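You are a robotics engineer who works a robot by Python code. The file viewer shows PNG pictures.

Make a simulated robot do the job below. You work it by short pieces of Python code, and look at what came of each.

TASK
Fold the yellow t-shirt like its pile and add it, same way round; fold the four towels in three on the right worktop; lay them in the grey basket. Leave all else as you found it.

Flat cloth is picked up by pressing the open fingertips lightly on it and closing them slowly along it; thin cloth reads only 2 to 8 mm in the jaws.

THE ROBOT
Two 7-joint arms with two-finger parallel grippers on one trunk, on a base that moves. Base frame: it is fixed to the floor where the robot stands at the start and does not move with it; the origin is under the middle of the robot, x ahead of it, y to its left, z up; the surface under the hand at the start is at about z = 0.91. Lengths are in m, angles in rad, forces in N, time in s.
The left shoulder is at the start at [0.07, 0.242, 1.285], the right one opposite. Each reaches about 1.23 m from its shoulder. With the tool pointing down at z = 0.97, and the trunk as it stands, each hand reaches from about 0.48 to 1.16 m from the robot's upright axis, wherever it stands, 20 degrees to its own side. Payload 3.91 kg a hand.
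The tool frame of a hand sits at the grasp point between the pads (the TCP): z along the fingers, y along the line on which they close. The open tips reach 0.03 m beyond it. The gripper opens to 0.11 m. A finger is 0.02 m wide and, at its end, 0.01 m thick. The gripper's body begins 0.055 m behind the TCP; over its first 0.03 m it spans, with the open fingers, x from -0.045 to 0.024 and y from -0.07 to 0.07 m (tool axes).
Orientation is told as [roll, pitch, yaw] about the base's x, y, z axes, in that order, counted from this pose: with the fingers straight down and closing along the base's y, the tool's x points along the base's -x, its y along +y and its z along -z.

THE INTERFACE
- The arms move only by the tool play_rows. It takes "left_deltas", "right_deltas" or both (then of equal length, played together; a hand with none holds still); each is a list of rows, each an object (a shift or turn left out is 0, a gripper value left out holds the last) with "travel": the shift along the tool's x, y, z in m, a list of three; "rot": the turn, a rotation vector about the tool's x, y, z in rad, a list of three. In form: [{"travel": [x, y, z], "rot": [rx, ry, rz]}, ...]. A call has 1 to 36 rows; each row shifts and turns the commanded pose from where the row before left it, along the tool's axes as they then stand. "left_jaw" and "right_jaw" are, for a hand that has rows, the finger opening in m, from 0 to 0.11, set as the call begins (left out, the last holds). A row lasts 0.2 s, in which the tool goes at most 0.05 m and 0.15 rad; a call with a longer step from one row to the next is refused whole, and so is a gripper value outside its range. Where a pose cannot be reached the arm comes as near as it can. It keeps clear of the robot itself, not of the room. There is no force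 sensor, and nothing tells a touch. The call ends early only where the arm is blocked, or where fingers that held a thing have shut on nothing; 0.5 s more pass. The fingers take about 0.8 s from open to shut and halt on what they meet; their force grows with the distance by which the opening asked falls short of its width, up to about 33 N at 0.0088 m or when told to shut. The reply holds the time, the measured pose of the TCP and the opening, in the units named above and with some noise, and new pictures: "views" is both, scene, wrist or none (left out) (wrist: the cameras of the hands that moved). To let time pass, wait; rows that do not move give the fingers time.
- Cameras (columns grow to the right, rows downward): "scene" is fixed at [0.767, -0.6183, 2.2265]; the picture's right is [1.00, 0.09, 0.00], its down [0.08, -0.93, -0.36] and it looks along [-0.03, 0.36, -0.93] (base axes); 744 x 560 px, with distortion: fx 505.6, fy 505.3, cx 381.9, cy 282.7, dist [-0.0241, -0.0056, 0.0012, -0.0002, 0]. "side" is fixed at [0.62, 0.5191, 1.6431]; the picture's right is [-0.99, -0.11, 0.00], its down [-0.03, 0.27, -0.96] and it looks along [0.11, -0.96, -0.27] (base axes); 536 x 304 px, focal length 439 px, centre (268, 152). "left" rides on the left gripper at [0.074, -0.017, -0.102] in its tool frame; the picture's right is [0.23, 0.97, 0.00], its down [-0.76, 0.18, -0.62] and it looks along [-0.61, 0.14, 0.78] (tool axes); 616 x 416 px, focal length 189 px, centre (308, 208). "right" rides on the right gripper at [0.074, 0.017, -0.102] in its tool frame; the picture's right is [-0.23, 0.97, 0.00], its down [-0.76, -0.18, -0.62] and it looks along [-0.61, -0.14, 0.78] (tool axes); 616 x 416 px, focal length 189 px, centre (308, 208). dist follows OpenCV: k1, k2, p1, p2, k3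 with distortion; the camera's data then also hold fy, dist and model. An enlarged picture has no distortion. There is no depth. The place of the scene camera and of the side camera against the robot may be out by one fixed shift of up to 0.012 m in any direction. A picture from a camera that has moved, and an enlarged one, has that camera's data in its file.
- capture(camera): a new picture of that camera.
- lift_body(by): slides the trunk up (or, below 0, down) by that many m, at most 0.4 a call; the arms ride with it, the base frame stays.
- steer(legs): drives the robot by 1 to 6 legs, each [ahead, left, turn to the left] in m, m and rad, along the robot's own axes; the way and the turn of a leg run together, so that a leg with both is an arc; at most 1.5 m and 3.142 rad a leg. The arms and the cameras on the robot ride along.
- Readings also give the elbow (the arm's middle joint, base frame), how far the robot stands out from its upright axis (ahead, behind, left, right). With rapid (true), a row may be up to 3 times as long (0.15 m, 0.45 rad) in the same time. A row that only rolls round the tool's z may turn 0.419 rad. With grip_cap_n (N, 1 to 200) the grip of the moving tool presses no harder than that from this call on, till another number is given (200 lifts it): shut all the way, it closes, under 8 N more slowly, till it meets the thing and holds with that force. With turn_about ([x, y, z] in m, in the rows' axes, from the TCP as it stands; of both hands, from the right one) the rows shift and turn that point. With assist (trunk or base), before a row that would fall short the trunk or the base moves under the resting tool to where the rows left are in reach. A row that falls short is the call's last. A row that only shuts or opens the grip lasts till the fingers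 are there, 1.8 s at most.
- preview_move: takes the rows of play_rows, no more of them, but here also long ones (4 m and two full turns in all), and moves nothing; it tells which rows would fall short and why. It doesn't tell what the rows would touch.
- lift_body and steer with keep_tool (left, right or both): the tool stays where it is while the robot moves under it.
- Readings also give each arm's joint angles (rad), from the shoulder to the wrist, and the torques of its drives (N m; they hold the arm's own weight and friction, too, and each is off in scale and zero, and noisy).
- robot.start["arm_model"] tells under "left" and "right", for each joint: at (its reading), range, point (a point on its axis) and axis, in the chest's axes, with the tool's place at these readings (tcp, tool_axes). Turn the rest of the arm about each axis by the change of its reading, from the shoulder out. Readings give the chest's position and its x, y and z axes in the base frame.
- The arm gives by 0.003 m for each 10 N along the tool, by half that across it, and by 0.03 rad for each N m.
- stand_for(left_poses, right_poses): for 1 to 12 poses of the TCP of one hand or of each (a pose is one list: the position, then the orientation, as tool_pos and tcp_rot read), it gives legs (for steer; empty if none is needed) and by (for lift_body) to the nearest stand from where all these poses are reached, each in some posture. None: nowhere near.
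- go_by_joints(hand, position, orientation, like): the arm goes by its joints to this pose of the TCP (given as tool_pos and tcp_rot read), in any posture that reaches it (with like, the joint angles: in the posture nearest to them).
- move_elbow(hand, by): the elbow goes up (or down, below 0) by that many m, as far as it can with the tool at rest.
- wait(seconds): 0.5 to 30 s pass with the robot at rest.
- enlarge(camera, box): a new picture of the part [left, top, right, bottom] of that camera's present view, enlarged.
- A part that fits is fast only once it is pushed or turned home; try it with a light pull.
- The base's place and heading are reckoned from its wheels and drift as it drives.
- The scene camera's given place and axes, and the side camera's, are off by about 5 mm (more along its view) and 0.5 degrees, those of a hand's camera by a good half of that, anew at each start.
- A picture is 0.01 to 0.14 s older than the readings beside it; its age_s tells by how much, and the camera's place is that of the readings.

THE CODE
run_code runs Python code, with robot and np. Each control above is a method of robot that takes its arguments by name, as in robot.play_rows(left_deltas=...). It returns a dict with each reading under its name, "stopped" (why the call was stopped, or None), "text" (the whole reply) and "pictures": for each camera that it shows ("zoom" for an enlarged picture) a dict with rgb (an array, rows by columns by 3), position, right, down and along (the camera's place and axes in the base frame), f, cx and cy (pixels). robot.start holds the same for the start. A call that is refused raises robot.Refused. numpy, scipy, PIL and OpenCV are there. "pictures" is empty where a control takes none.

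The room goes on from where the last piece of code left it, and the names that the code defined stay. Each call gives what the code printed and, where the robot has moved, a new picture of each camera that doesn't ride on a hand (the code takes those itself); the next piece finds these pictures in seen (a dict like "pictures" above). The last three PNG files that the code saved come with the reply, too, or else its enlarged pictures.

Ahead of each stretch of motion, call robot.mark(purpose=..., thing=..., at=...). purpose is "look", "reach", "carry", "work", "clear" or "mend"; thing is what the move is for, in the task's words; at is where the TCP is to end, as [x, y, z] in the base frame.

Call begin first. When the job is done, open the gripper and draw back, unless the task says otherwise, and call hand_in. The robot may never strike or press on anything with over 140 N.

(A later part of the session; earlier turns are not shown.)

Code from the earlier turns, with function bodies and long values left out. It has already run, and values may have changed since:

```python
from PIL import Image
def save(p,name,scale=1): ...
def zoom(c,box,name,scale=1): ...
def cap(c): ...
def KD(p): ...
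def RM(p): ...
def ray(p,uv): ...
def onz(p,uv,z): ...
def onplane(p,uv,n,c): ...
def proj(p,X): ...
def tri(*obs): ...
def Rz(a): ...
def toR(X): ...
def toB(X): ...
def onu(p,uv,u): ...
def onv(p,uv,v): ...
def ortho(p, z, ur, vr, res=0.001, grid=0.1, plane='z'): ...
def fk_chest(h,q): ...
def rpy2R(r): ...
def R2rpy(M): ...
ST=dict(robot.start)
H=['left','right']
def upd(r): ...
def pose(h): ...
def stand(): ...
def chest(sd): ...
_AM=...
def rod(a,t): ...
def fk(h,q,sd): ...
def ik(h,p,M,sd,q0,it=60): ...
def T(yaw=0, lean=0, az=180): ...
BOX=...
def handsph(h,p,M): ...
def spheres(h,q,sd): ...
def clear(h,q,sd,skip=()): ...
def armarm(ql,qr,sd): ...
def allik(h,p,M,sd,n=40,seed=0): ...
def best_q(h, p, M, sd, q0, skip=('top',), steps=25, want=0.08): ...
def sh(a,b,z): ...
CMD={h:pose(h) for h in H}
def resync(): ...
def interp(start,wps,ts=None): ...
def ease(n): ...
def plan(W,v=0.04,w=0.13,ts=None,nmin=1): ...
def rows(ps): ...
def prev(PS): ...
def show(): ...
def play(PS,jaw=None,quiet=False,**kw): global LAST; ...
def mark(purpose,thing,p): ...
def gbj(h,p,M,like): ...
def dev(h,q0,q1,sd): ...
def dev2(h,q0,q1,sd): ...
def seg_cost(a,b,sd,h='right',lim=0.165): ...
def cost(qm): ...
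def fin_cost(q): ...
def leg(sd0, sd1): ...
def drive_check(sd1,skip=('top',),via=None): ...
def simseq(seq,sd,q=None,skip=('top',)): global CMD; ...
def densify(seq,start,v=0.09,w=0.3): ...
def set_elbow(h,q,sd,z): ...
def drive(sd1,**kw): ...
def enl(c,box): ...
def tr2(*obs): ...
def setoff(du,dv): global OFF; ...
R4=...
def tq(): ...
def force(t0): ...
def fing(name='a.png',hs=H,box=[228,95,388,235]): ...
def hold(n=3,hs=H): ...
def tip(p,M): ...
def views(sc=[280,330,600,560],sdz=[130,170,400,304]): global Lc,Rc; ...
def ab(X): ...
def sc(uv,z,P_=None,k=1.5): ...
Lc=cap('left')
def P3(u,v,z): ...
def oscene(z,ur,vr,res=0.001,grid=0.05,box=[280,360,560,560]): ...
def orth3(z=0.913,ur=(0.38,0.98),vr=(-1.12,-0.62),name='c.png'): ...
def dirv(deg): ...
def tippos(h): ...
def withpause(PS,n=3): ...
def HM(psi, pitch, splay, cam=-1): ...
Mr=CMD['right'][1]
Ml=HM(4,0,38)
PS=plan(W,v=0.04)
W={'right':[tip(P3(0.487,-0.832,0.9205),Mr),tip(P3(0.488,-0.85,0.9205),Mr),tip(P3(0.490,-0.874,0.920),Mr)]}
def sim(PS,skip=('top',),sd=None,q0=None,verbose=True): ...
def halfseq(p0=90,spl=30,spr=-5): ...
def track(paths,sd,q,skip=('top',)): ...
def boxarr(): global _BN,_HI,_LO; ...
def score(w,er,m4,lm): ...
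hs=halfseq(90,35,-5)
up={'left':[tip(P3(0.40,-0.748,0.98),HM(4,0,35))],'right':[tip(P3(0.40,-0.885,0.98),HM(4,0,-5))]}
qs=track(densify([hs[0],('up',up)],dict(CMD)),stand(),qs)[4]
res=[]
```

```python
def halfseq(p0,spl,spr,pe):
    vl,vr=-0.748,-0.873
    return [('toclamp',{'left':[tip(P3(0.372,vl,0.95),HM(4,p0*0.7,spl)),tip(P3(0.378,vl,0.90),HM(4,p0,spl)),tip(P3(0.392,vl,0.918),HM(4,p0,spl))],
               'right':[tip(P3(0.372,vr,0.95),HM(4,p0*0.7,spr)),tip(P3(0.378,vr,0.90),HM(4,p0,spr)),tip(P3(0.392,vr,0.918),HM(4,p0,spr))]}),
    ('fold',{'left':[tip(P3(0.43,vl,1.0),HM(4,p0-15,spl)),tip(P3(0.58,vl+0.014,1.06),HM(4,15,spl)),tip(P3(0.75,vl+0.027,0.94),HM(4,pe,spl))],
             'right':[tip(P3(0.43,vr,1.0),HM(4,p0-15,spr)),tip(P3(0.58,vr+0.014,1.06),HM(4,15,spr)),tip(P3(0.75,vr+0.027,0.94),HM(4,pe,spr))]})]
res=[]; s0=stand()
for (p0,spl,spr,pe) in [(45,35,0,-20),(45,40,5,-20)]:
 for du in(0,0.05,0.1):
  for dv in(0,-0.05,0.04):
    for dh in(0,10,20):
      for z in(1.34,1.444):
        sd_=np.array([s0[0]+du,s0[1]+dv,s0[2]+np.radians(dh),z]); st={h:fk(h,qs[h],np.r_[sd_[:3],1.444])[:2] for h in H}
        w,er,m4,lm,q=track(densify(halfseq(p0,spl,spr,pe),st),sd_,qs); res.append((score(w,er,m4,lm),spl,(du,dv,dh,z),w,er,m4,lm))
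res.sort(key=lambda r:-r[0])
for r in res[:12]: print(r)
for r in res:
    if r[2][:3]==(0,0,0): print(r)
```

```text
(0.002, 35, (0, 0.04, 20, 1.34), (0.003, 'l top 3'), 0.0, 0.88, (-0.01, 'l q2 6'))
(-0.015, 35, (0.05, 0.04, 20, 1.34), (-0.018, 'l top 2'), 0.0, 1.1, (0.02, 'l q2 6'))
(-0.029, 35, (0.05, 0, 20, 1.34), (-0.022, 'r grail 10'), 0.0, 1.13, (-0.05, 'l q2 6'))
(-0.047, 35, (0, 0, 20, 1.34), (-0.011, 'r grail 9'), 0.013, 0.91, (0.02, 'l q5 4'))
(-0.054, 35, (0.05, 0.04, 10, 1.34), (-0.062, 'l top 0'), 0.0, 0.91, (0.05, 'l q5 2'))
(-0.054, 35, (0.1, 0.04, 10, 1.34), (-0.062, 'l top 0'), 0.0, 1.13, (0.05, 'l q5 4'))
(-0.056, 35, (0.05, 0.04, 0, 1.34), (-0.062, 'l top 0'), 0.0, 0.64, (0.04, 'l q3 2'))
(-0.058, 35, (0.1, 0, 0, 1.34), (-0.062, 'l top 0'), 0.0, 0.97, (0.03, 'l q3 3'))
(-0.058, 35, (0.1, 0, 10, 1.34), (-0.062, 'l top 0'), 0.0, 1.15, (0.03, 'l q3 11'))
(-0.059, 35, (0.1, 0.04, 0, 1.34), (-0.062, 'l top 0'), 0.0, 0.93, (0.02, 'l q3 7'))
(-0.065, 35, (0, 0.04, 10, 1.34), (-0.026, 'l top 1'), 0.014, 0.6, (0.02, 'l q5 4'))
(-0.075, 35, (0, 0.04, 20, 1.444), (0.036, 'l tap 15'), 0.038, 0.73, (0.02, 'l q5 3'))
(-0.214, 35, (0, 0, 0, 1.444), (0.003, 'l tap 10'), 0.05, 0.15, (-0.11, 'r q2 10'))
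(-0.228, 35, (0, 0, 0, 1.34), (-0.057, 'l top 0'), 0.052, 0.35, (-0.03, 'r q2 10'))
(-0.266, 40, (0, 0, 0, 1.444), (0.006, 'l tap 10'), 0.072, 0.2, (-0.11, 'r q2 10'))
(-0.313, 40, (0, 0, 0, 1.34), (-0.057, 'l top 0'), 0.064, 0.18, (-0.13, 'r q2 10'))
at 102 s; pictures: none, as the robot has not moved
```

```python
def halfseq(p0,spl,spr,pe):
    vl,vr=-0.748,-0.873
    return [('toclamp',{'left':[tip(P3(0.372,vl,0.95),HM(4,p0*0.7,spl,1)),tip(P3(0.378,vl,0.90),HM(4,p0,spl,1)),tip(P3(0.392,vl,0.918),HM(4,p0,spl,1))],
               'right':[tip(P3(0.372,vr,0.95),HM(4,p0*0.7,spr)),tip(P3(0.378,vr,0.90),HM(4,p0,spr)),tip(P3(0.392,vr,0.918),HM(4,p0,spr))]}),
    ('fold',{'left':[tip(P3(0.43,vl,1.0),HM(4,p0-15,spl,1)),tip(P3(0.58,vl+0.014,1.06),HM(4,15,spl,1)),tip(P3(0.75,vl+0.027,0.94),HM(4,pe,spl,1))],
             'right':[tip(P3(0.43,vr,1.0),HM(4,p0-15,spr)),tip(P3(0.58,vr+0.014,1.06),HM(4,15,spr)),tip(P3(0.75,vr+0.027,0.94),HM(4,pe,spr))]})]
qA=qs['left'].copy(); qA[4]+=np.pi; qA[5]*=-1; print(qA)
res=[]
for (p0,spl,spr,pe) in [(50,22,-3,-20)]:
 for ze in(1.1,1.25):
  q_={'left':set_elbow('left',qA,s0,ze),'right':qs['right']}
  for du in(0,0.04,0.08):
   for dv in(0,-0.05,0.04):
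    for dh in(0,10,20):
      for z in(1.36,1.444):
        sd_=np.array([s0[0]+du,s0[1]+dv,s0[2]+np.radians(dh),z]); st={h:fk(h,q_[h],np.r_[sd_[:3],1.444])[:2] for h in H}
        w,er,m4,lm,q=track(densify(halfseq(p0,spl,spr,pe),st),sd_,q_); res.append((score(w,er,m4,lm),ze,(du,dv,dh,z),w,er,m4,lm))
res.sort(key=lambda r:-r[0])
for r in res[:14]: print(r)
for r in res:
    if r[2][:3]==(0,0,0): print(r)
```

```text
[ 0.2861  0.6008 -0.7087  2.2031  0.6492 -1.3213  0.0568]
(0.077, 1.1, (0, 0.04, 20, 1.444), (0.047, 'r grail 2'), 0.0, 0.71, (0.29, 'r q4 4'))
(0.077, 1.25, (0, 0.04, 20, 1.444), (0.047, 'r grail 2'), 0.0, 0.71, (0.29, 'r q4 4'))
(0.07, 1.1, (0.04, 0.04, 20, 1.444), (0.04, 'r grail 2'), 0.0, 0.92, (0.23, 'r q4 4'))
(0.068, 1.25, (0.04, 0.04, 20, 1.444), (0.038, 'l tap 15'), 0.0, 0.92, (0.23, 'r q4 4'))
(0.065, 1.1, (0.08, 0.04, 20, 1.444), (0.038, 'r grail 2'), 0.0, 1.09, (0.18, 'r q4 4'))
(0.061, 1.25, (0, 0.04, 20, 1.36), (0.031, 'l jug 1'), 0.0, 0.84, (0.2, 'r q4 4'))
(0.055, 1.1, (0, 0.04, 10, 1.36), (0.025, 'l top 1'), 0.0, 0.54, (0.23, 'l q4 0'))
(0.055, 1.25, (0, 0.04, 10, 1.36), (0.025, 'l tap 12'), 0.0, 0.54, (0.23, 'l q4 0'))
(0.049, 1.1, (0, 0, 20, 1.444), (0.019, 'r green 1'), 0.0, 0.75, (0.26, 'r q4 3'))
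(0.049, 1.25, (0, 0, 20, 1.444), (0.019, 'r green 1'), 0.0, 0.75, (0.26, 'r q4 3'))
(0.046, 1.1, (0, 0.04, 20, 1.36), (0.016, 'l top 2'), 0.0, 0.84, (0.2, 'r q4 4'))
(0.046, 1.1, (0.04, 0, 10, 1.444), (0.016, 'r grail 7'), 0.0, 0.73, (0.26, 'r q4 2'))
(0.046, 1.1, (0.04, 0.04, 10, 1.444), (0.016, 'l jug 0'), 0.0, 0.68, (0.3, 'l q4 0'))
(0.042, 1.1, (0, 0, 10, 1.444), (0.026, 'r grail 7'), 0.0, 0.36, (0.16, 'r q2 12'))
(-0.045, 1.1, (0, 0, 0, 1.36), (0.03, 'l top 3'), 0.017, 0.31, (-0.04, 'r q2 12'))
(-0.054, 1.1, (0, 0, 0, 1.444), (0.045, 'r grail 7'), 0.034, 0.42, (0.02, 'r q2 12'))
(-0.069, 1.25, (0, 0, 0, 1.36), (0.006, 'l tap 12'), 0.017, 0.31, (-0.04, 'r q2 12'))
(-0.084, 1.25, (0, 0, 0, 1.444), (0.015, 'l tap 12'), 0.034, 0.42, (0.02, 'r q2 12'))
at 102 s; pictures: none, as the robot has not moved
```

```python
Ml=CMD['left'][1];Mr=CMD['right'][1]
W={'left':[tip(P3(0.49,-0.742,0.9185),Ml),tip(P3(0.402,-0.748,0.9185),Ml)],'right':[tip(P3(0.49,-0.870,0.9137),Mr),tip(P3(0.402,-0.876,0.9137),Mr)]}
mark('work','yellow t-shirt',W['left'][-1][0]); play(plan(W,v=0.02,ts=np.array([0,0.2,1])),quiet=True)
W={'left':[tip(P3(0.40,-0.742,0.95),Ml),tip(P3(0.41,-0.62,1.04),HM(4,0,68))],'right':[tip(P3(0.40,-0.878,0.945),Mr),tip(P3(0.385,-0.90,0.99),HM(4,10,-3))]}
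PS=plan(W,v=0.04); q=sim(PS); mark('reach','yellow t-shirt',tip(P3(0.392,-0.748,0.918),HM(4,50,22,1))[0]); play(PS,jaw=0.05); views(); orth3(0.917,(0.3,0.9))
qn=np.array(ST['left_joint angles']); qA=qn.copy(); qA[4]+=np.pi; qA[5]*=-1
pA,MA=tip(P3(0.41,-0.64,1.03),HM(4,10,60,1)); qA,e=ik('left',pA,MA,stand(),qA); print(qA,e,dev2('left',qn,qA,stand()),dev('left',qn,qA,stand())[:2])
print([(round(armarm(qn+(qA-qn)*s,ST['right_joint angles'],stand()),2),round(min(clear('left',qn+(qA-qn)*s,stand()).values()),2)) for s in np.linspace(0,1,8)])
```

```text
sim left n 7 err 0.000 [-0.15  0.97 -0.43  2.35 -2.28  0.44 -0.13] elb [0.31 0.08 1.13] (0.16, 'q4', 7) [('top*', (0.045, 0)), ('jug', (0.125, 4)), ('tap', (0.302, 7))]
 sim right n 7 err 0.000 [ 1.2   0.73 -1.59  1.97  1.14 -1.26 -0.96] elb [-0.06 -1.19  1.29] (0.54, 'q4', 7) [('grail', (0.049, 2)), ('green', (0.075, 2)), ('wallR', (0.082, 7))]
 arms 0.069
  left [ 0.4085 -0.5905  1.0495] d [ 0.4  1.7 -1.7] rot err 0.003 w 0.0501 q [-0.16  0.96 -0.41  2.34 -2.23  0.45 -0.18] elb [0.29 0.08 1.12]
  right [ 0.38   -0.9004  1.0199] d [0.1 1.5 0.4] rot err 0.003 w 0.0499 q [ 1.2   0.73 -1.59  1.98  1.14 -1.26 -0.96] elb [-0.07 -1.19  1.29]
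  stand [-0.1302 -0.4515 -0.5993  1.4451] t 106.7 stopped None
[-0.1188  0.8334 -0.4172  2.3764  0.6492 -0.7128 -0.1611] 1.7887456522676185e-06 0.10946347205384434 (np.float64(0.10766418408032484), np.float64(0.0))
[(np.float64(0.3), np.float64(0.12)), (np.float64(0.29), np.float64(0.13)), (np.float64(0.28), np.float64(0.14)), (np.float64(0.28), np.float64(0.14)), (np.float64(0.27), np.float64(0.14)), (np.float64(0.27), np.float64(0.13)), (np.float64(0.26), np.float64(0.1)), (np.float64(0.26), np.float64(0.09))]
at 107 s; pictures: scene, side, a.png, b.png, c.png
```

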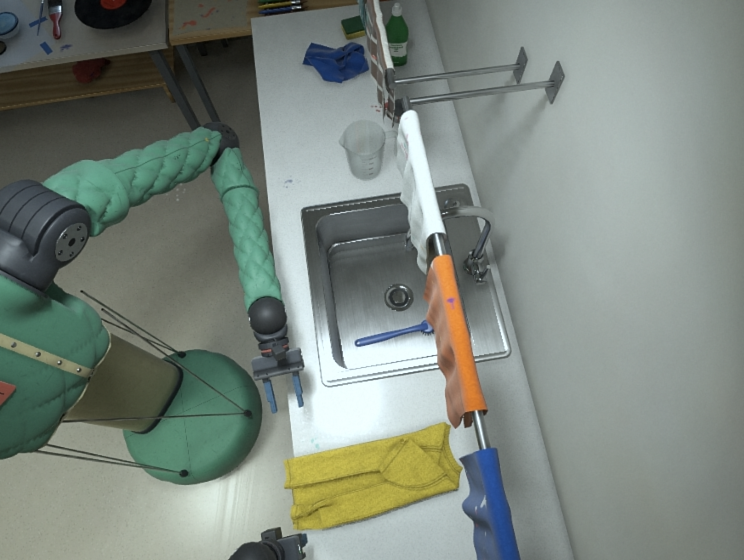

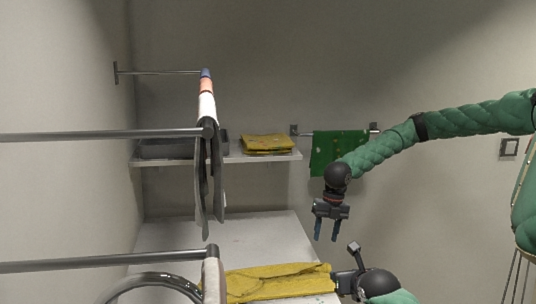

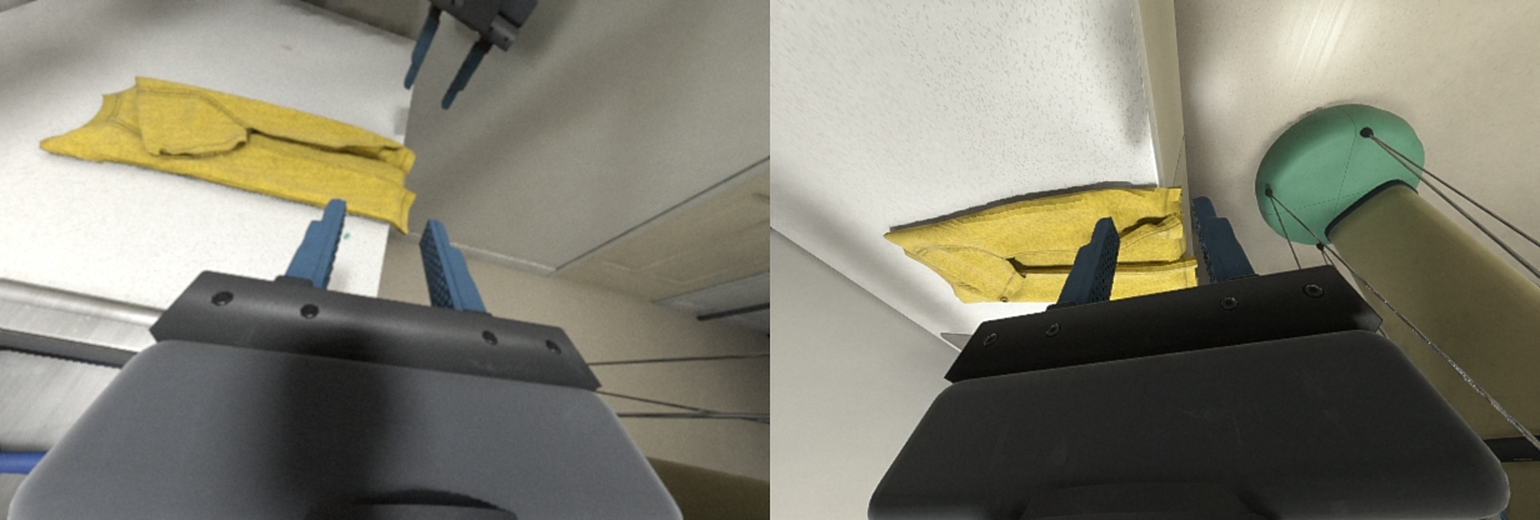

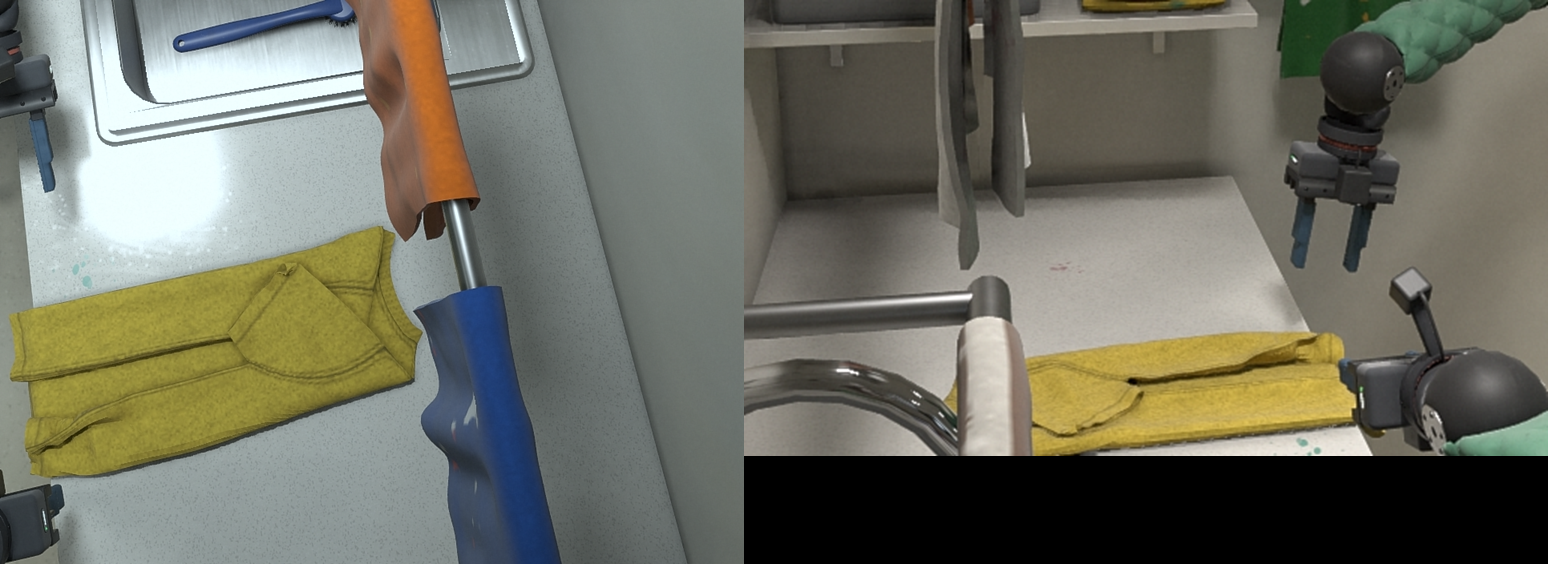

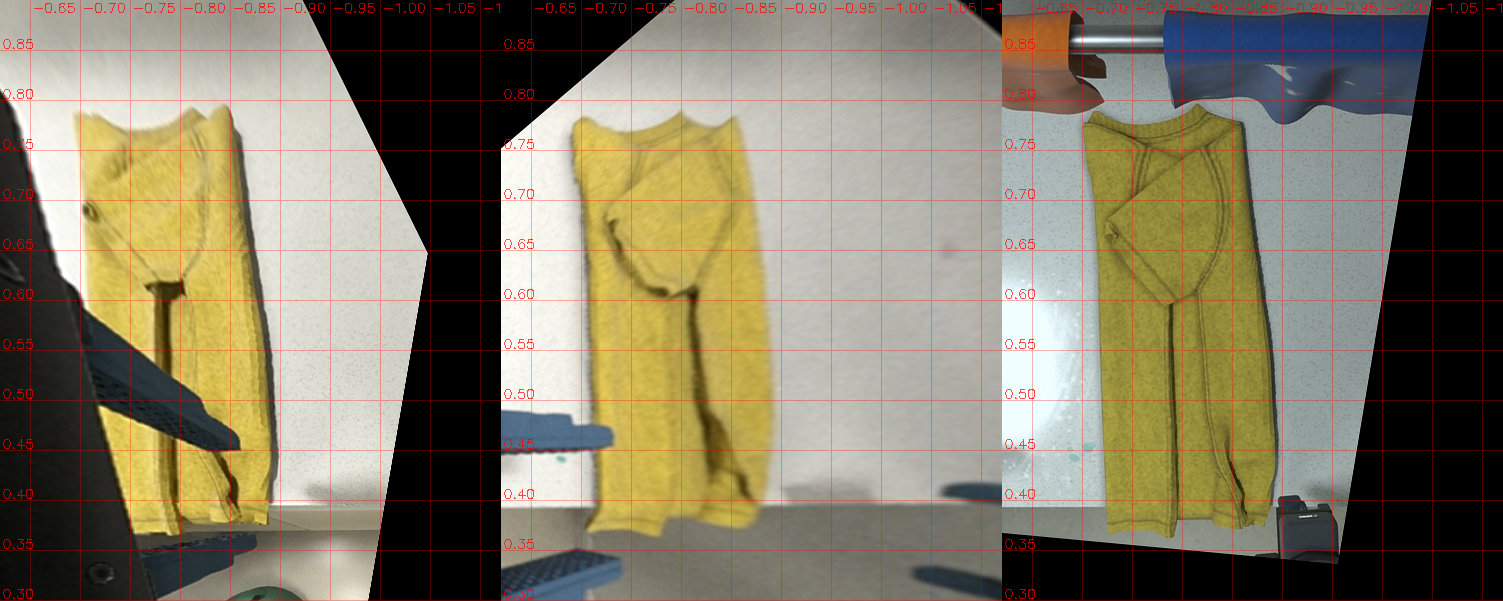

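```python
try: gbj('left',pA,MA,qA)
except robot.Refused as ex: print('refused',ex)
SD2=np.array([-0.13,-0.41,np.radians(-14),1.444])
q_={h:np.array(ST[h+'_joint angles']) for h in H}; s0=stand()
for s in np.linspace(0,1,6)[1:]:
    sd_=s0+(SD2-s0)*s; w,er,m4,lm,q_=track([dict(CMD)],sd_,q_); print(w,er,lm)
print(track(densify(halfseq(50,22,-3,-20),dict(CMD)),SD2,q_))
```

```text
left [ 0.4055 -0.614   1.045 ] d [-0.1  0.2  0.2] rot err 0.002 w 0.0501 q [-0.1   0.85 -0.44  2.37  0.65 -0.7  -0.14] elb [0.28 0.04 1.08]
  right [ 0.3795 -0.9004  1.0198] d [-0.4  1.6  0.3] rot err 0.003 w 0.0499 q [ 1.2   0.73 -1.59  1.98  1.14 -1.26 -0.96] elb [-0.07 -1.19  1.29]
  stand [-0.1302 -0.4515 -0.5993  1.4451] t 112.5 stopped None
(0.059, 'r grail 0') 0.0 (0.17, 'l q4 0')
(0.058, 'r grail 0') 0.0 (0.21, 'l q4 0')
(0.06, 'r grail 0') 0.0 (0.25, 'l q4 0')
(0.066, 'r grail 0') 0.0 (0.29, 'l q4 0')
(0.074, 'r grail 0') 0.0 (0.33, 'l q4 0')
((0.058, 'l top 8'), 0.0, 0.71, (0.2, 'l q2 12'), {'left': array([ 0.8556, -0.0526, -0.4889,  0.8866,  0.8437, -1.6553, -0.7269]), 'right': array([ 1.3072,  0.2994, -1.6669,  0.7146,  1.6243, -1.6013, -1.4551])})
at 113 s; pictures: scene, side
```

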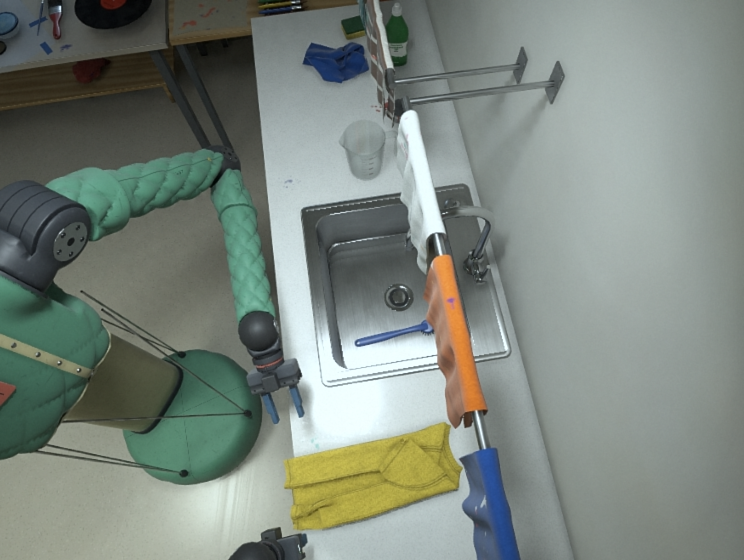

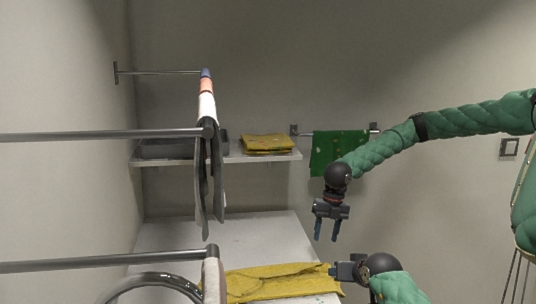

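```python
r=drive(SD2,keep_tool='both')
Ml=HM(4,50,20,1);Mr=HM(4,50,-4)
W={'left':[tip(P3(0.375,-0.72,0.975),HM(4,38,30,1)),tip(P3(0.352,-0.745,0.93),Ml)],'right':[tip(P3(0.362,-0.878,0.965),HM(4,35,-4)),tip(P3(0.352,-0.87,0.93),Mr)]}
PS=plan(W,v=0.04); q=sim(PS); play(PS); views(); fing('c.png',box=[200,90,420,240])
```

```text
left [ 0.404  -0.6168  1.0448] d [0. 0. 0.] rot err 0.000 w 0.0501 q [ 0.3   0.51 -0.82  2.18  0.74 -0.89 -0.35] elb [0.21 0.   0.99]
  right [ 0.3768 -0.9032  1.0197] d [0. 0. 0.] rot err 0.000 w 0.0499 q [ 1.13  1.23 -1.57  2.12  1.15 -1.13 -0.92] elb [-0.05 -1.19  1.35]
  stand [-0.1317 -0.4116 -0.2393  1.4446] t 116.0 stopped None
 sim left n 10 err 0.000 [ 0.31  0.13 -1.24  1.95 -0.49 -1.5  -0.2 ] elb [ 0.18 -0.2   0.93] (0.32, 'q4', 2) [('top*', (0.092, 0)), ('jug', (0.211, 0)), ('tap', (0.33, 0))]
 sim right n 10 err 0.000 [ 0.69  1.34 -1.51  2.22 -0.15 -0.58 -0.12] elb [-0.13 -1.19  1.32] (0.26, 'q4', 7) [('grail', (0.074, 0)), ('wallR', (0.079, 6)), ('green', (0.09, 0))]
 arms 0.069
  left [ 0.3295 -0.7348  0.9485] d [-0.2  1.4  0.4] rot err 0.006 w 0.0501 q [ 0.32  0.15 -1.24  1.96 -0.48 -1.5  -0.2 ] elb [ 0.18 -0.19  0.94]
  right [ 0.3306 -0.8723  0.9497] d [1.4 1.4 0.5] rot err 0.001 w 0.0499 q [ 0.67  1.32 -1.47  2.22 -0.11 -0.6  -0.17] elb [-0.14 -1.19  1.31]
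  stand [-0.1317 -0.4116 -0.2403  1.4446] t 119.0 stopped None
at 119 s; pictures: scene, side, a.png, b.png, c.png
```

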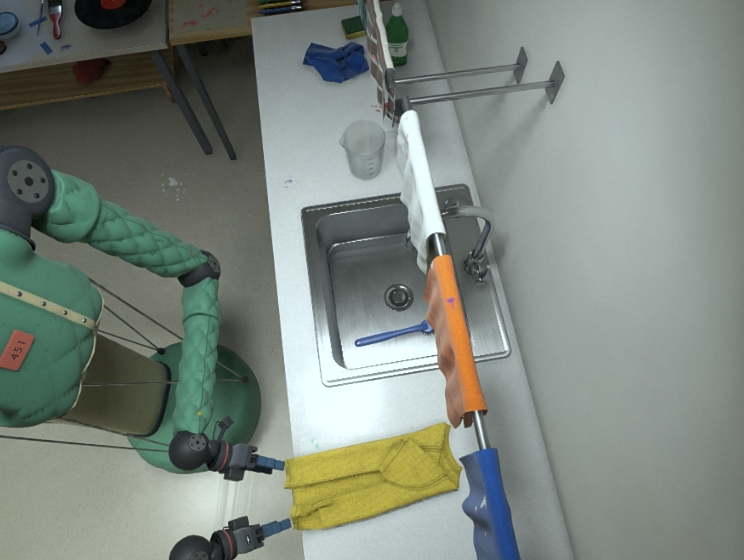

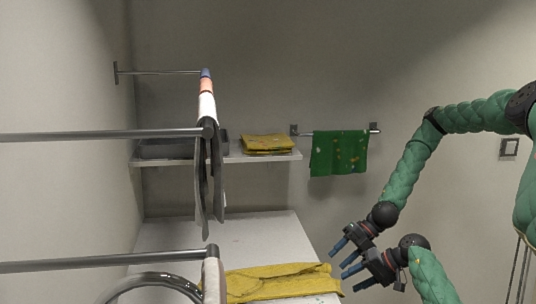

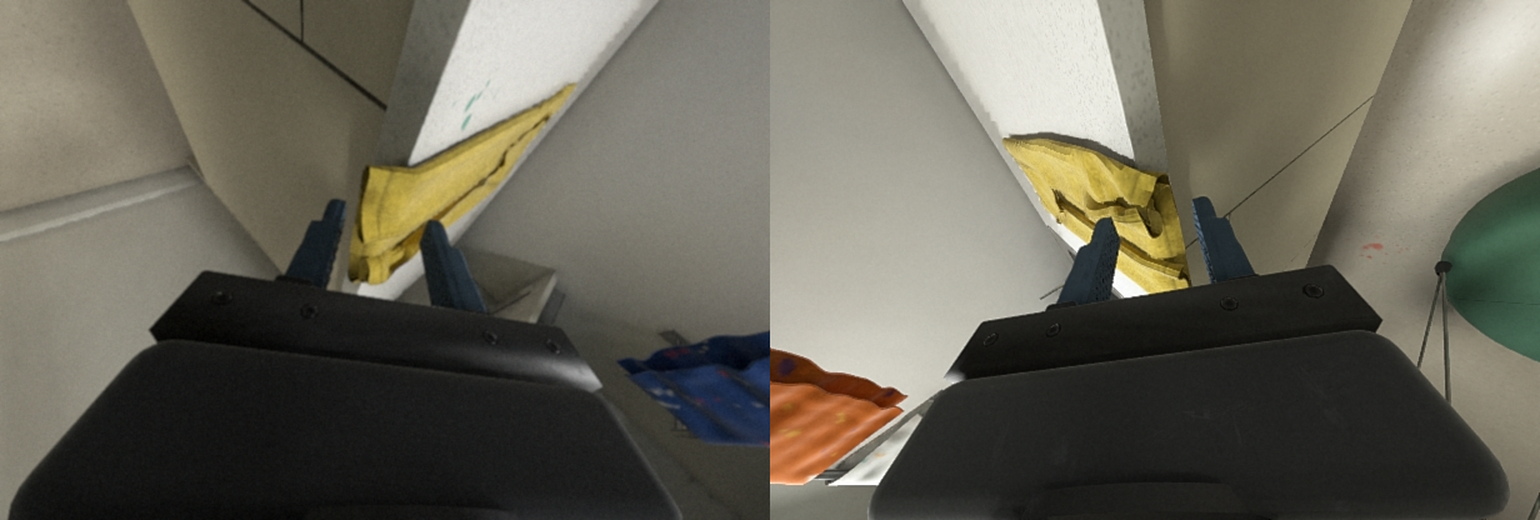

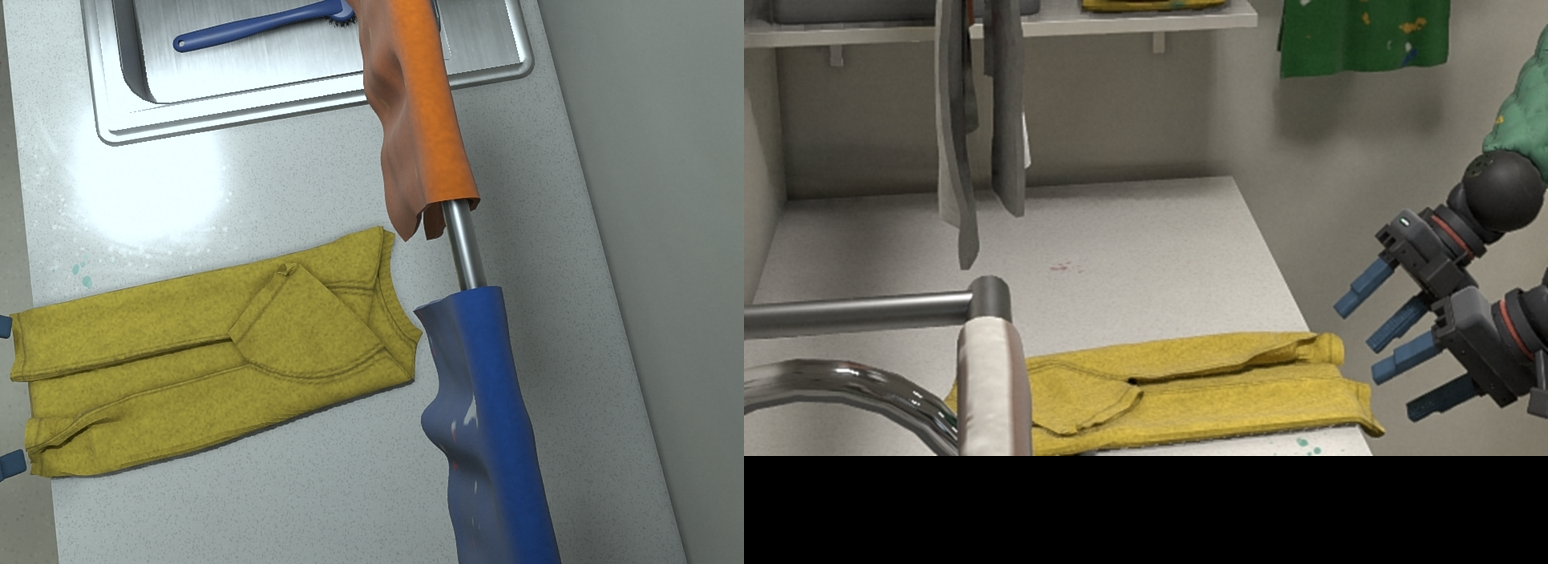

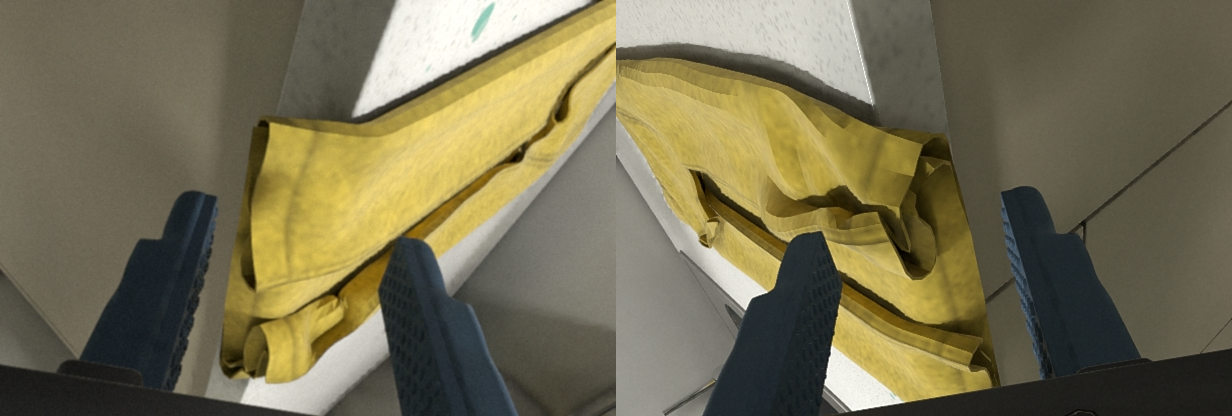

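```python
zl=enl('left',[200,90,420,240]); zr=enl('right',[200,90,420,240])
print('L corner',tr2((zl,(263,119)),(zr,(992-616,376))),'R corner',tr2((zl,(226,374)),(zr,(947-616,137))))
for P_,uvs in((zl,[(352,115),(400,10)]),(zr,[(874-616,105),(853-616,10)])):
    print([toR(onz(P_,uv,0.9108)) for uv in uvs])
print('collar',toR(onz(Lc,(573/1.25,84/1.25),0.916)))
zs=enl('scene',[280,400,500,560]); zsd=enl('side',[270,240,360,304]); save(zsd,'a.png',2)
print('teal spot',toR(onz(zl,(483,22),0.9108)),toR(onz(R4,(721/2,276/2),0.9108)))
```

```text
L corner (array([ 0.3812, -0.7414,  0.8835]), [0.0022, 0.0022]) R corner (array([ 0.371 , -0.885 ,  0.9014]), [0.0011, 0.0011])
[array([ 0.3839, -0.7215,  0.9108]), array([ 0.3877, -0.6916,  0.9108])]
[array([ 0.3905, -0.8955,  0.9108]), array([ 0.3892, -0.9221,  0.9108])]
collar [ 0.7583 -0.7033  0.916 ]
teal spot [ 0.4467 -0.7054  0.9108] [ 0.4521 -0.7055  0.9108]
at 119 s; pictures: a.png
```

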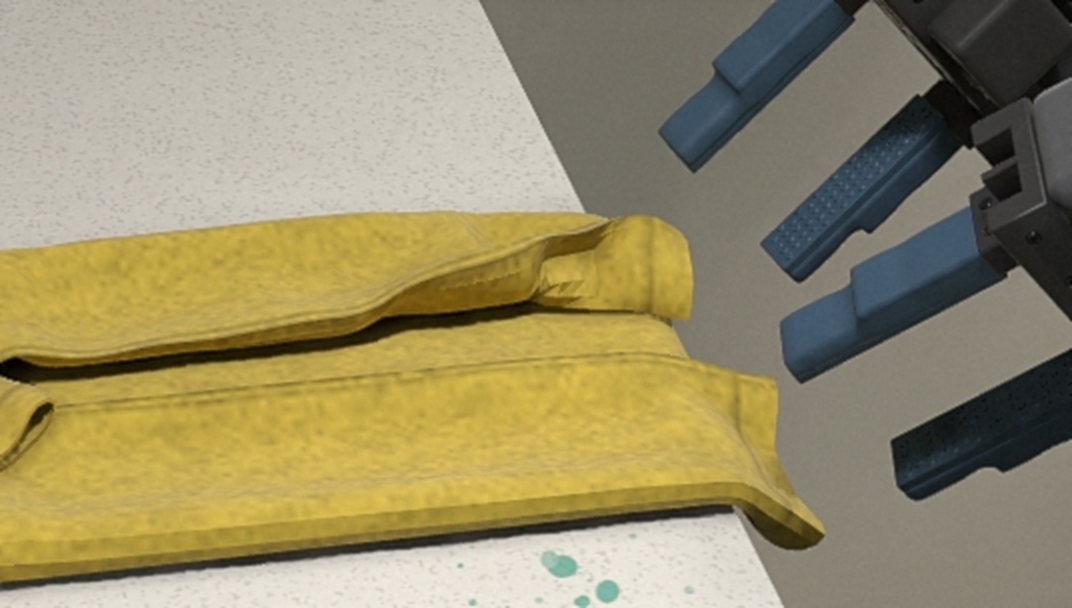

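```python
setoff(0.004,0.012); boxarr()
Ml=HM(4,62,17,1);Mr=HM(4,62,-3)
def upv(M): y=M[:,1]; return y if y[2]>0 else -y
def low(p,M,w): return tip(np.array(p)+upv(M)*w/2,M)
vl,vr=-0.742,-0.868
W={'left':[low(P3(0.345,vl,0.882),Ml,0.05),low(P3(0.377,vl,0.881),Ml,0.05),low(P3(0.379,vl,0.907),Ml,0.05)],
   'right':[low(P3(0.345,vr,0.884),Mr,0.05),low(P3(0.382,vr,0.884),Mr,0.05),low(P3(0.384,vr,0.907),Mr,0.05)]}
PS=plan(W,v=0.016); q=sim(PS); prev(PS); mark('reach','yellow t-shirt',W['left'][-1][0]); play(PS); fing('a.png',box=[200,90,420,240])
save(enl('side',[270,240,360,304]),'b.png',2)
```

```text
sim left n 13 err 0.000 [ 0.36  0.15 -1.29  1.87 -0.67 -1.49 -0.16] elb [ 0.21 -0.2   0.94] (0.5, 'q6', 0) [('top*', (0.073, 10)), ('jug', (0.291, 13)), ('shelf', (0.377, 13))]
 sim right n 13 err 0.000 [ 0.54  1.26 -1.36  2.14 -0.53 -0.58  0.14] elb [-0.13 -1.18  1.28] (0.3, 'q4', 0) [('top*', (0.073, 10)), ('wallR', (0.086, 0)), ('grail', (0.12, 0))]
 arms 0.059
 preview: every row is in reach
  left [ 0.3652 -0.7329  0.9426] d [0.4 1.3 0.1] rot err 0.006 w 0.0501 q [ 0.36  0.16 -1.28  1.88 -0.66 -1.48 -0.16] elb [ 0.2  -0.19  0.94]
  right [ 0.3705 -0.8696  0.9434] d [1.1 1.  0.3] rot err 0.005 w 0.0499 q [ 0.56  1.25 -1.37  2.14 -0.5  -0.6   0.1 ] elb [-0.13 -1.18  1.27]
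  stand [-0.1316 -0.4116 -0.2403  1.4447] t 122.0 stopped None
at 122 s; pictures: scene, side, a.png, b.png
```

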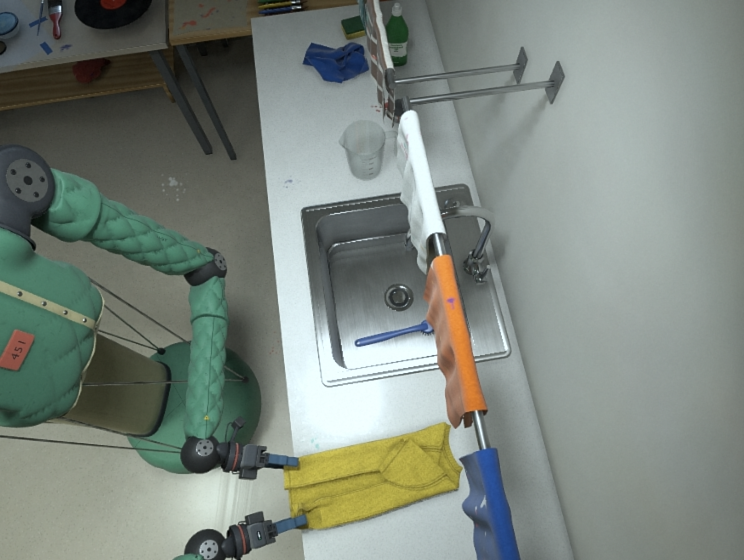

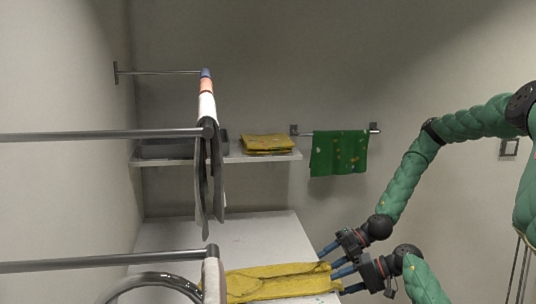

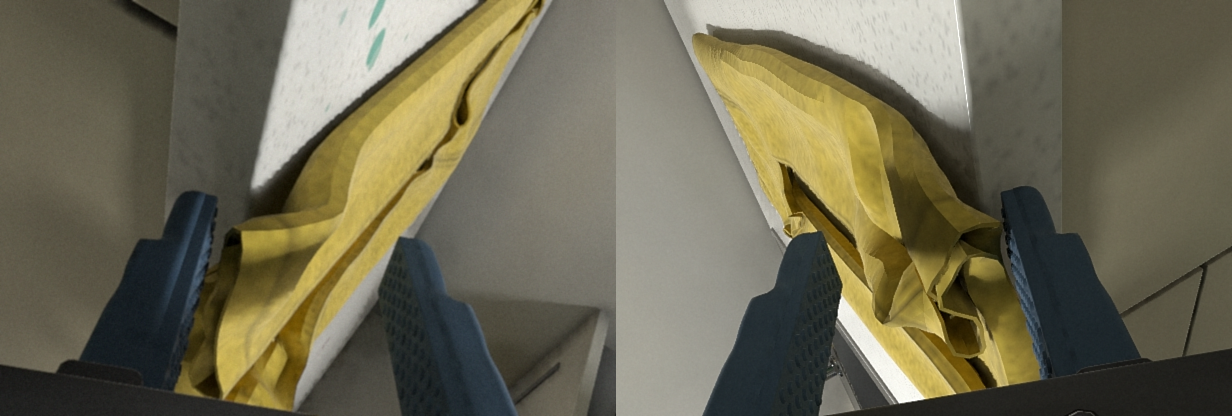

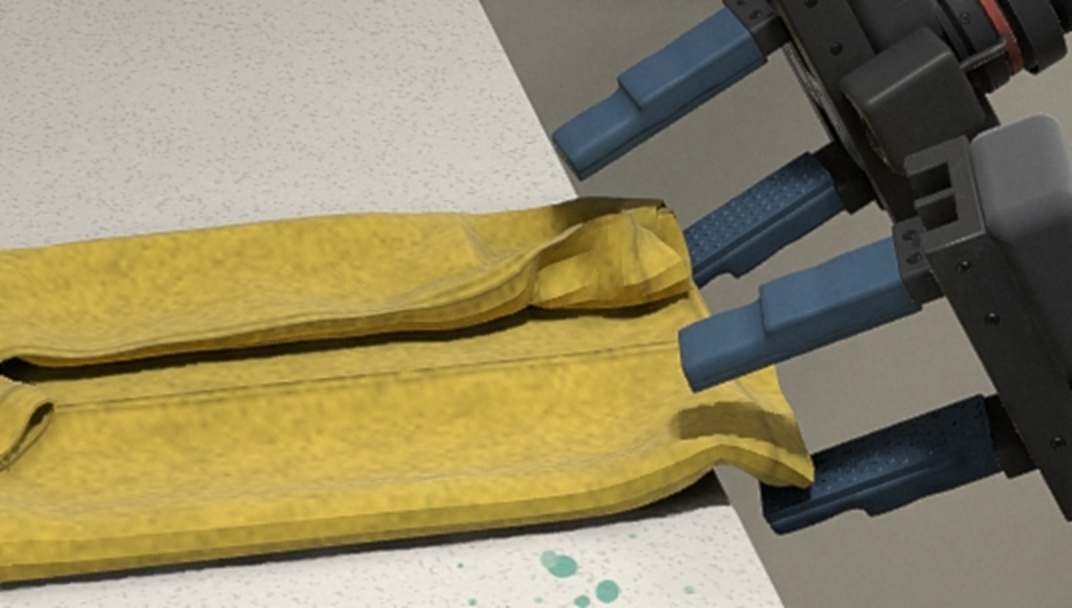

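```python
W={'left':[low(P3(0.381,vl,0.912),Ml,0.03),low(P3(0.383,vl,0.916),Ml,0.006),low(P3(0.383,vl,0.916),Ml,0.006)],'right':[low(P3(0.385,vr,0.912),Mr,0.03),low(P3(0.386,vr,0.916),Mr,0.006),low(P3(0.386,vr,0.916),Mr,0.006)]}
mark('work','yellow t-shirt',W['left'][-1][0]); play({h:[CMD[h]]+W[h] for h in H},jaw=0.0,grip_cap_n=25); fing('a.png',box=[200,90,420,240])
save(enl('side',[270,240,360,304]),'b.png',2)
Image.fromarray(oscene(0.917,(0.3,0.9),(-1.0,-0.62))).save('c.png')
```

```text
left [ 0.3586 -0.7333  0.932 ] d [ 0.1  1.6 -0.1] rot err 0.002 w 0.0045 q [ 0.35  0.16 -1.29  1.87 -0.68 -1.47 -0.15] elb [ 0.19 -0.19  0.94]
  right [ 0.3623 -0.8702  0.9333] d [1.1 1.1 0.6] rot err 0.004 w 0.0043 q [ 0.53  1.25 -1.36  2.13 -0.55 -0.59  0.14] elb [-0.14 -1.18  1.27]
  stand [-0.1316 -0.4116 -0.2403  1.4447] t 124.1 stopped None
at 124 s; pictures: scene, side, a.png, b.png, c.png
```

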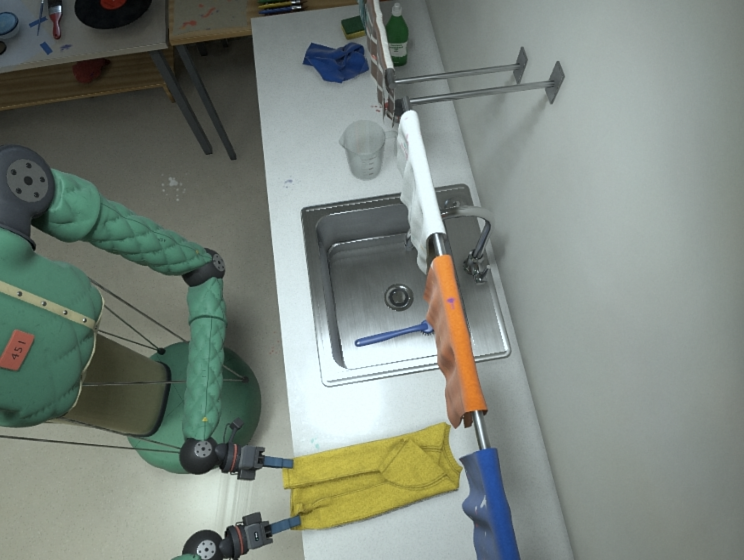

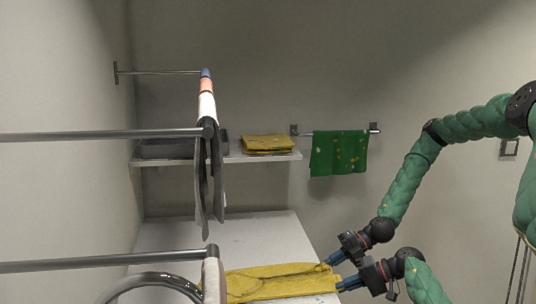

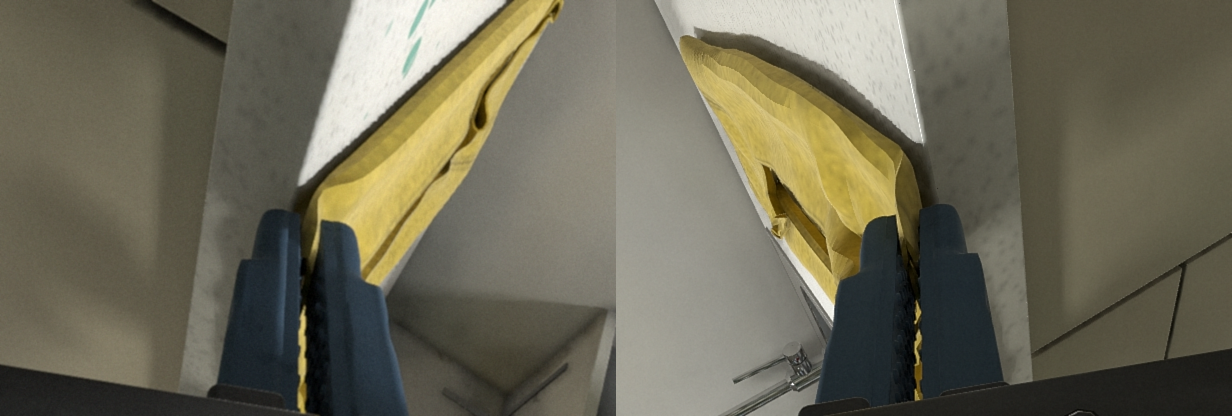

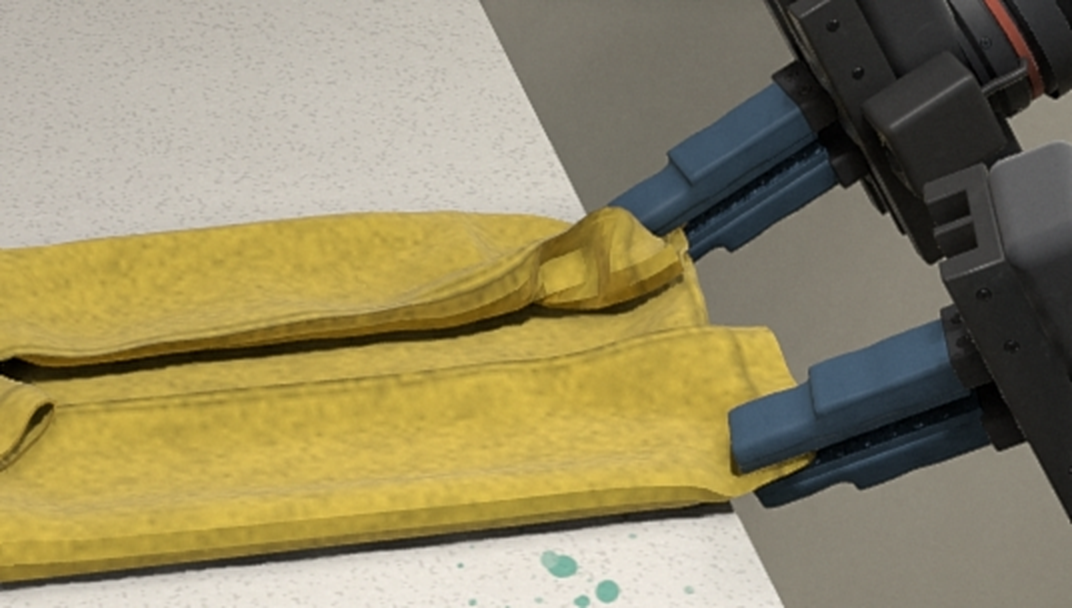

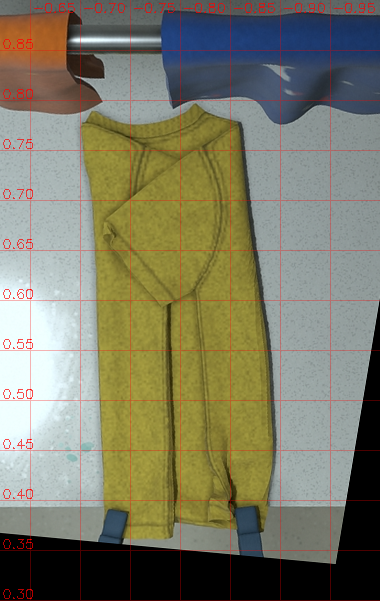

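```python
def halfarc(pe):
    Wl=[];Wr=[]; uc=0.569; R_=0.183
    for th,k,pit in [(12,1.0,58),(45,0.96,40),(90,0.88,12),(130,0.92,-12+(pe+25)*0.5),(160,0.97,pe+3),(180,1.0,pe)]:
        t=np.radians(th); u=uc-R_*k*np.cos(t); z=0.914+max(R_*k*np.sin(t),0.026); s=(u-0.385)/0.367
        Wl.append(tip(P3(u,vl+0.021*s,z),HM(4,pit,17+3*s,1))); Wr.append(tip(P3(u,vr+0.023*s,z),HM(4,pit,-3)))
    return {'left':Wl,'right':Wr}
for pe in(-25,-38):
    W=halfarc(pe); PS=plan(W,v=0.035,w=0.11); q=sim(PS); prev(PS)
```

```text
sim left n 19 err 0.000 [ 0.89 -0.15 -0.3   0.76  0.68 -1.75 -0.8 ] elb [ 0.4  -0.38  1.13] (0.11, 'q6', 14) [('orange', (0.043, 13)), ('top*', (0.07, 10)), ('blue', (0.095, 13))]
 sim right n 19 err 0.000 [ 1.29  0.22 -1.62  0.55  1.59 -1.7  -1.53] elb [ 0.37 -0.86  1.29] (0.26, 'q4', 4) [('blue', (0.03, 13)), ('grail', (0.06, 8)), ('green', (0.065, 9))]
 arms 0.059
 preview: every row is in reach
 sim left n 20 err 0.000 [ 1.04 -0.18 -0.22  0.4   0.76 -1.78 -0.86] elb [ 0.44 -0.41  1.2 ] (0.06, 'q6', 15) [('orange', (0.043, 13)), ('top*', (0.052, 20)), ('wallB', (0.081, 20))]
 sim right n 20 err 0.025 [ 1.29  0.13 -1.65  0.39  1.6  -1.9  -1.59] elb [ 0.38 -0.82  1.29] (0.1, 'q6', 20) [('blue', (0.029, 13)), ('grail', (0.061, 8)), ('green', (0.066, 8))]
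 arms 0.059
 preview: right hand would fall short: row 19, 20 (row 19: the arm is stretched; short by 0.026 m and 0.035 rad; the last pose is in reach with the trunk moved by -0.15 m; with assist the robot looks for a place from which the rows are in reach)
at 124 s; pictures: scene, side
```

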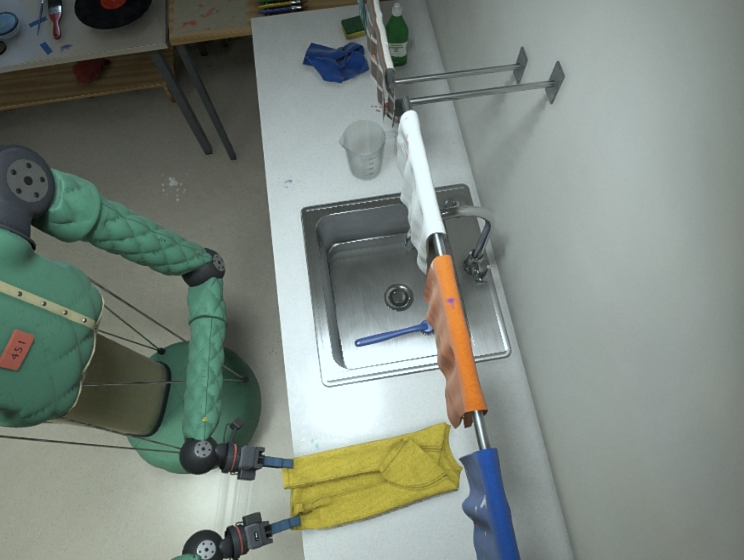

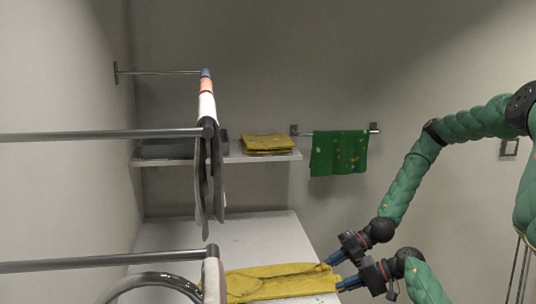

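```python
W=halfarc(-26); PS=plan(W,v=0.033,w=0.11); mark('work','yellow t-shirt',W['left'][-1][0]); play(PS); views(); orth3(0.925,(0.4,0.9))
```

```text
left [ 0.7647 -0.709   0.9652] d [ 1.1  1.  -0.1] rot err 0.008 w 0.004 q [ 0.88 -0.12 -0.32  0.78  0.73 -1.77 -0.79] elb [ 0.4  -0.37  1.13]
  right [ 0.7689 -0.8456  0.9669] d [ 3.7  0.1 -0. ] rot err 0.006 w 0.0043 q [ 1.29  0.21 -1.6   0.54  1.57 -1.73 -1.52] elb [ 0.36 -0.86  1.29]
  stand [-0.1317 -0.4117 -0.2403  1.4447] t 128.8 stopped None
at 130 s; pictures: scene, side, a.png, b.png, c.png
```

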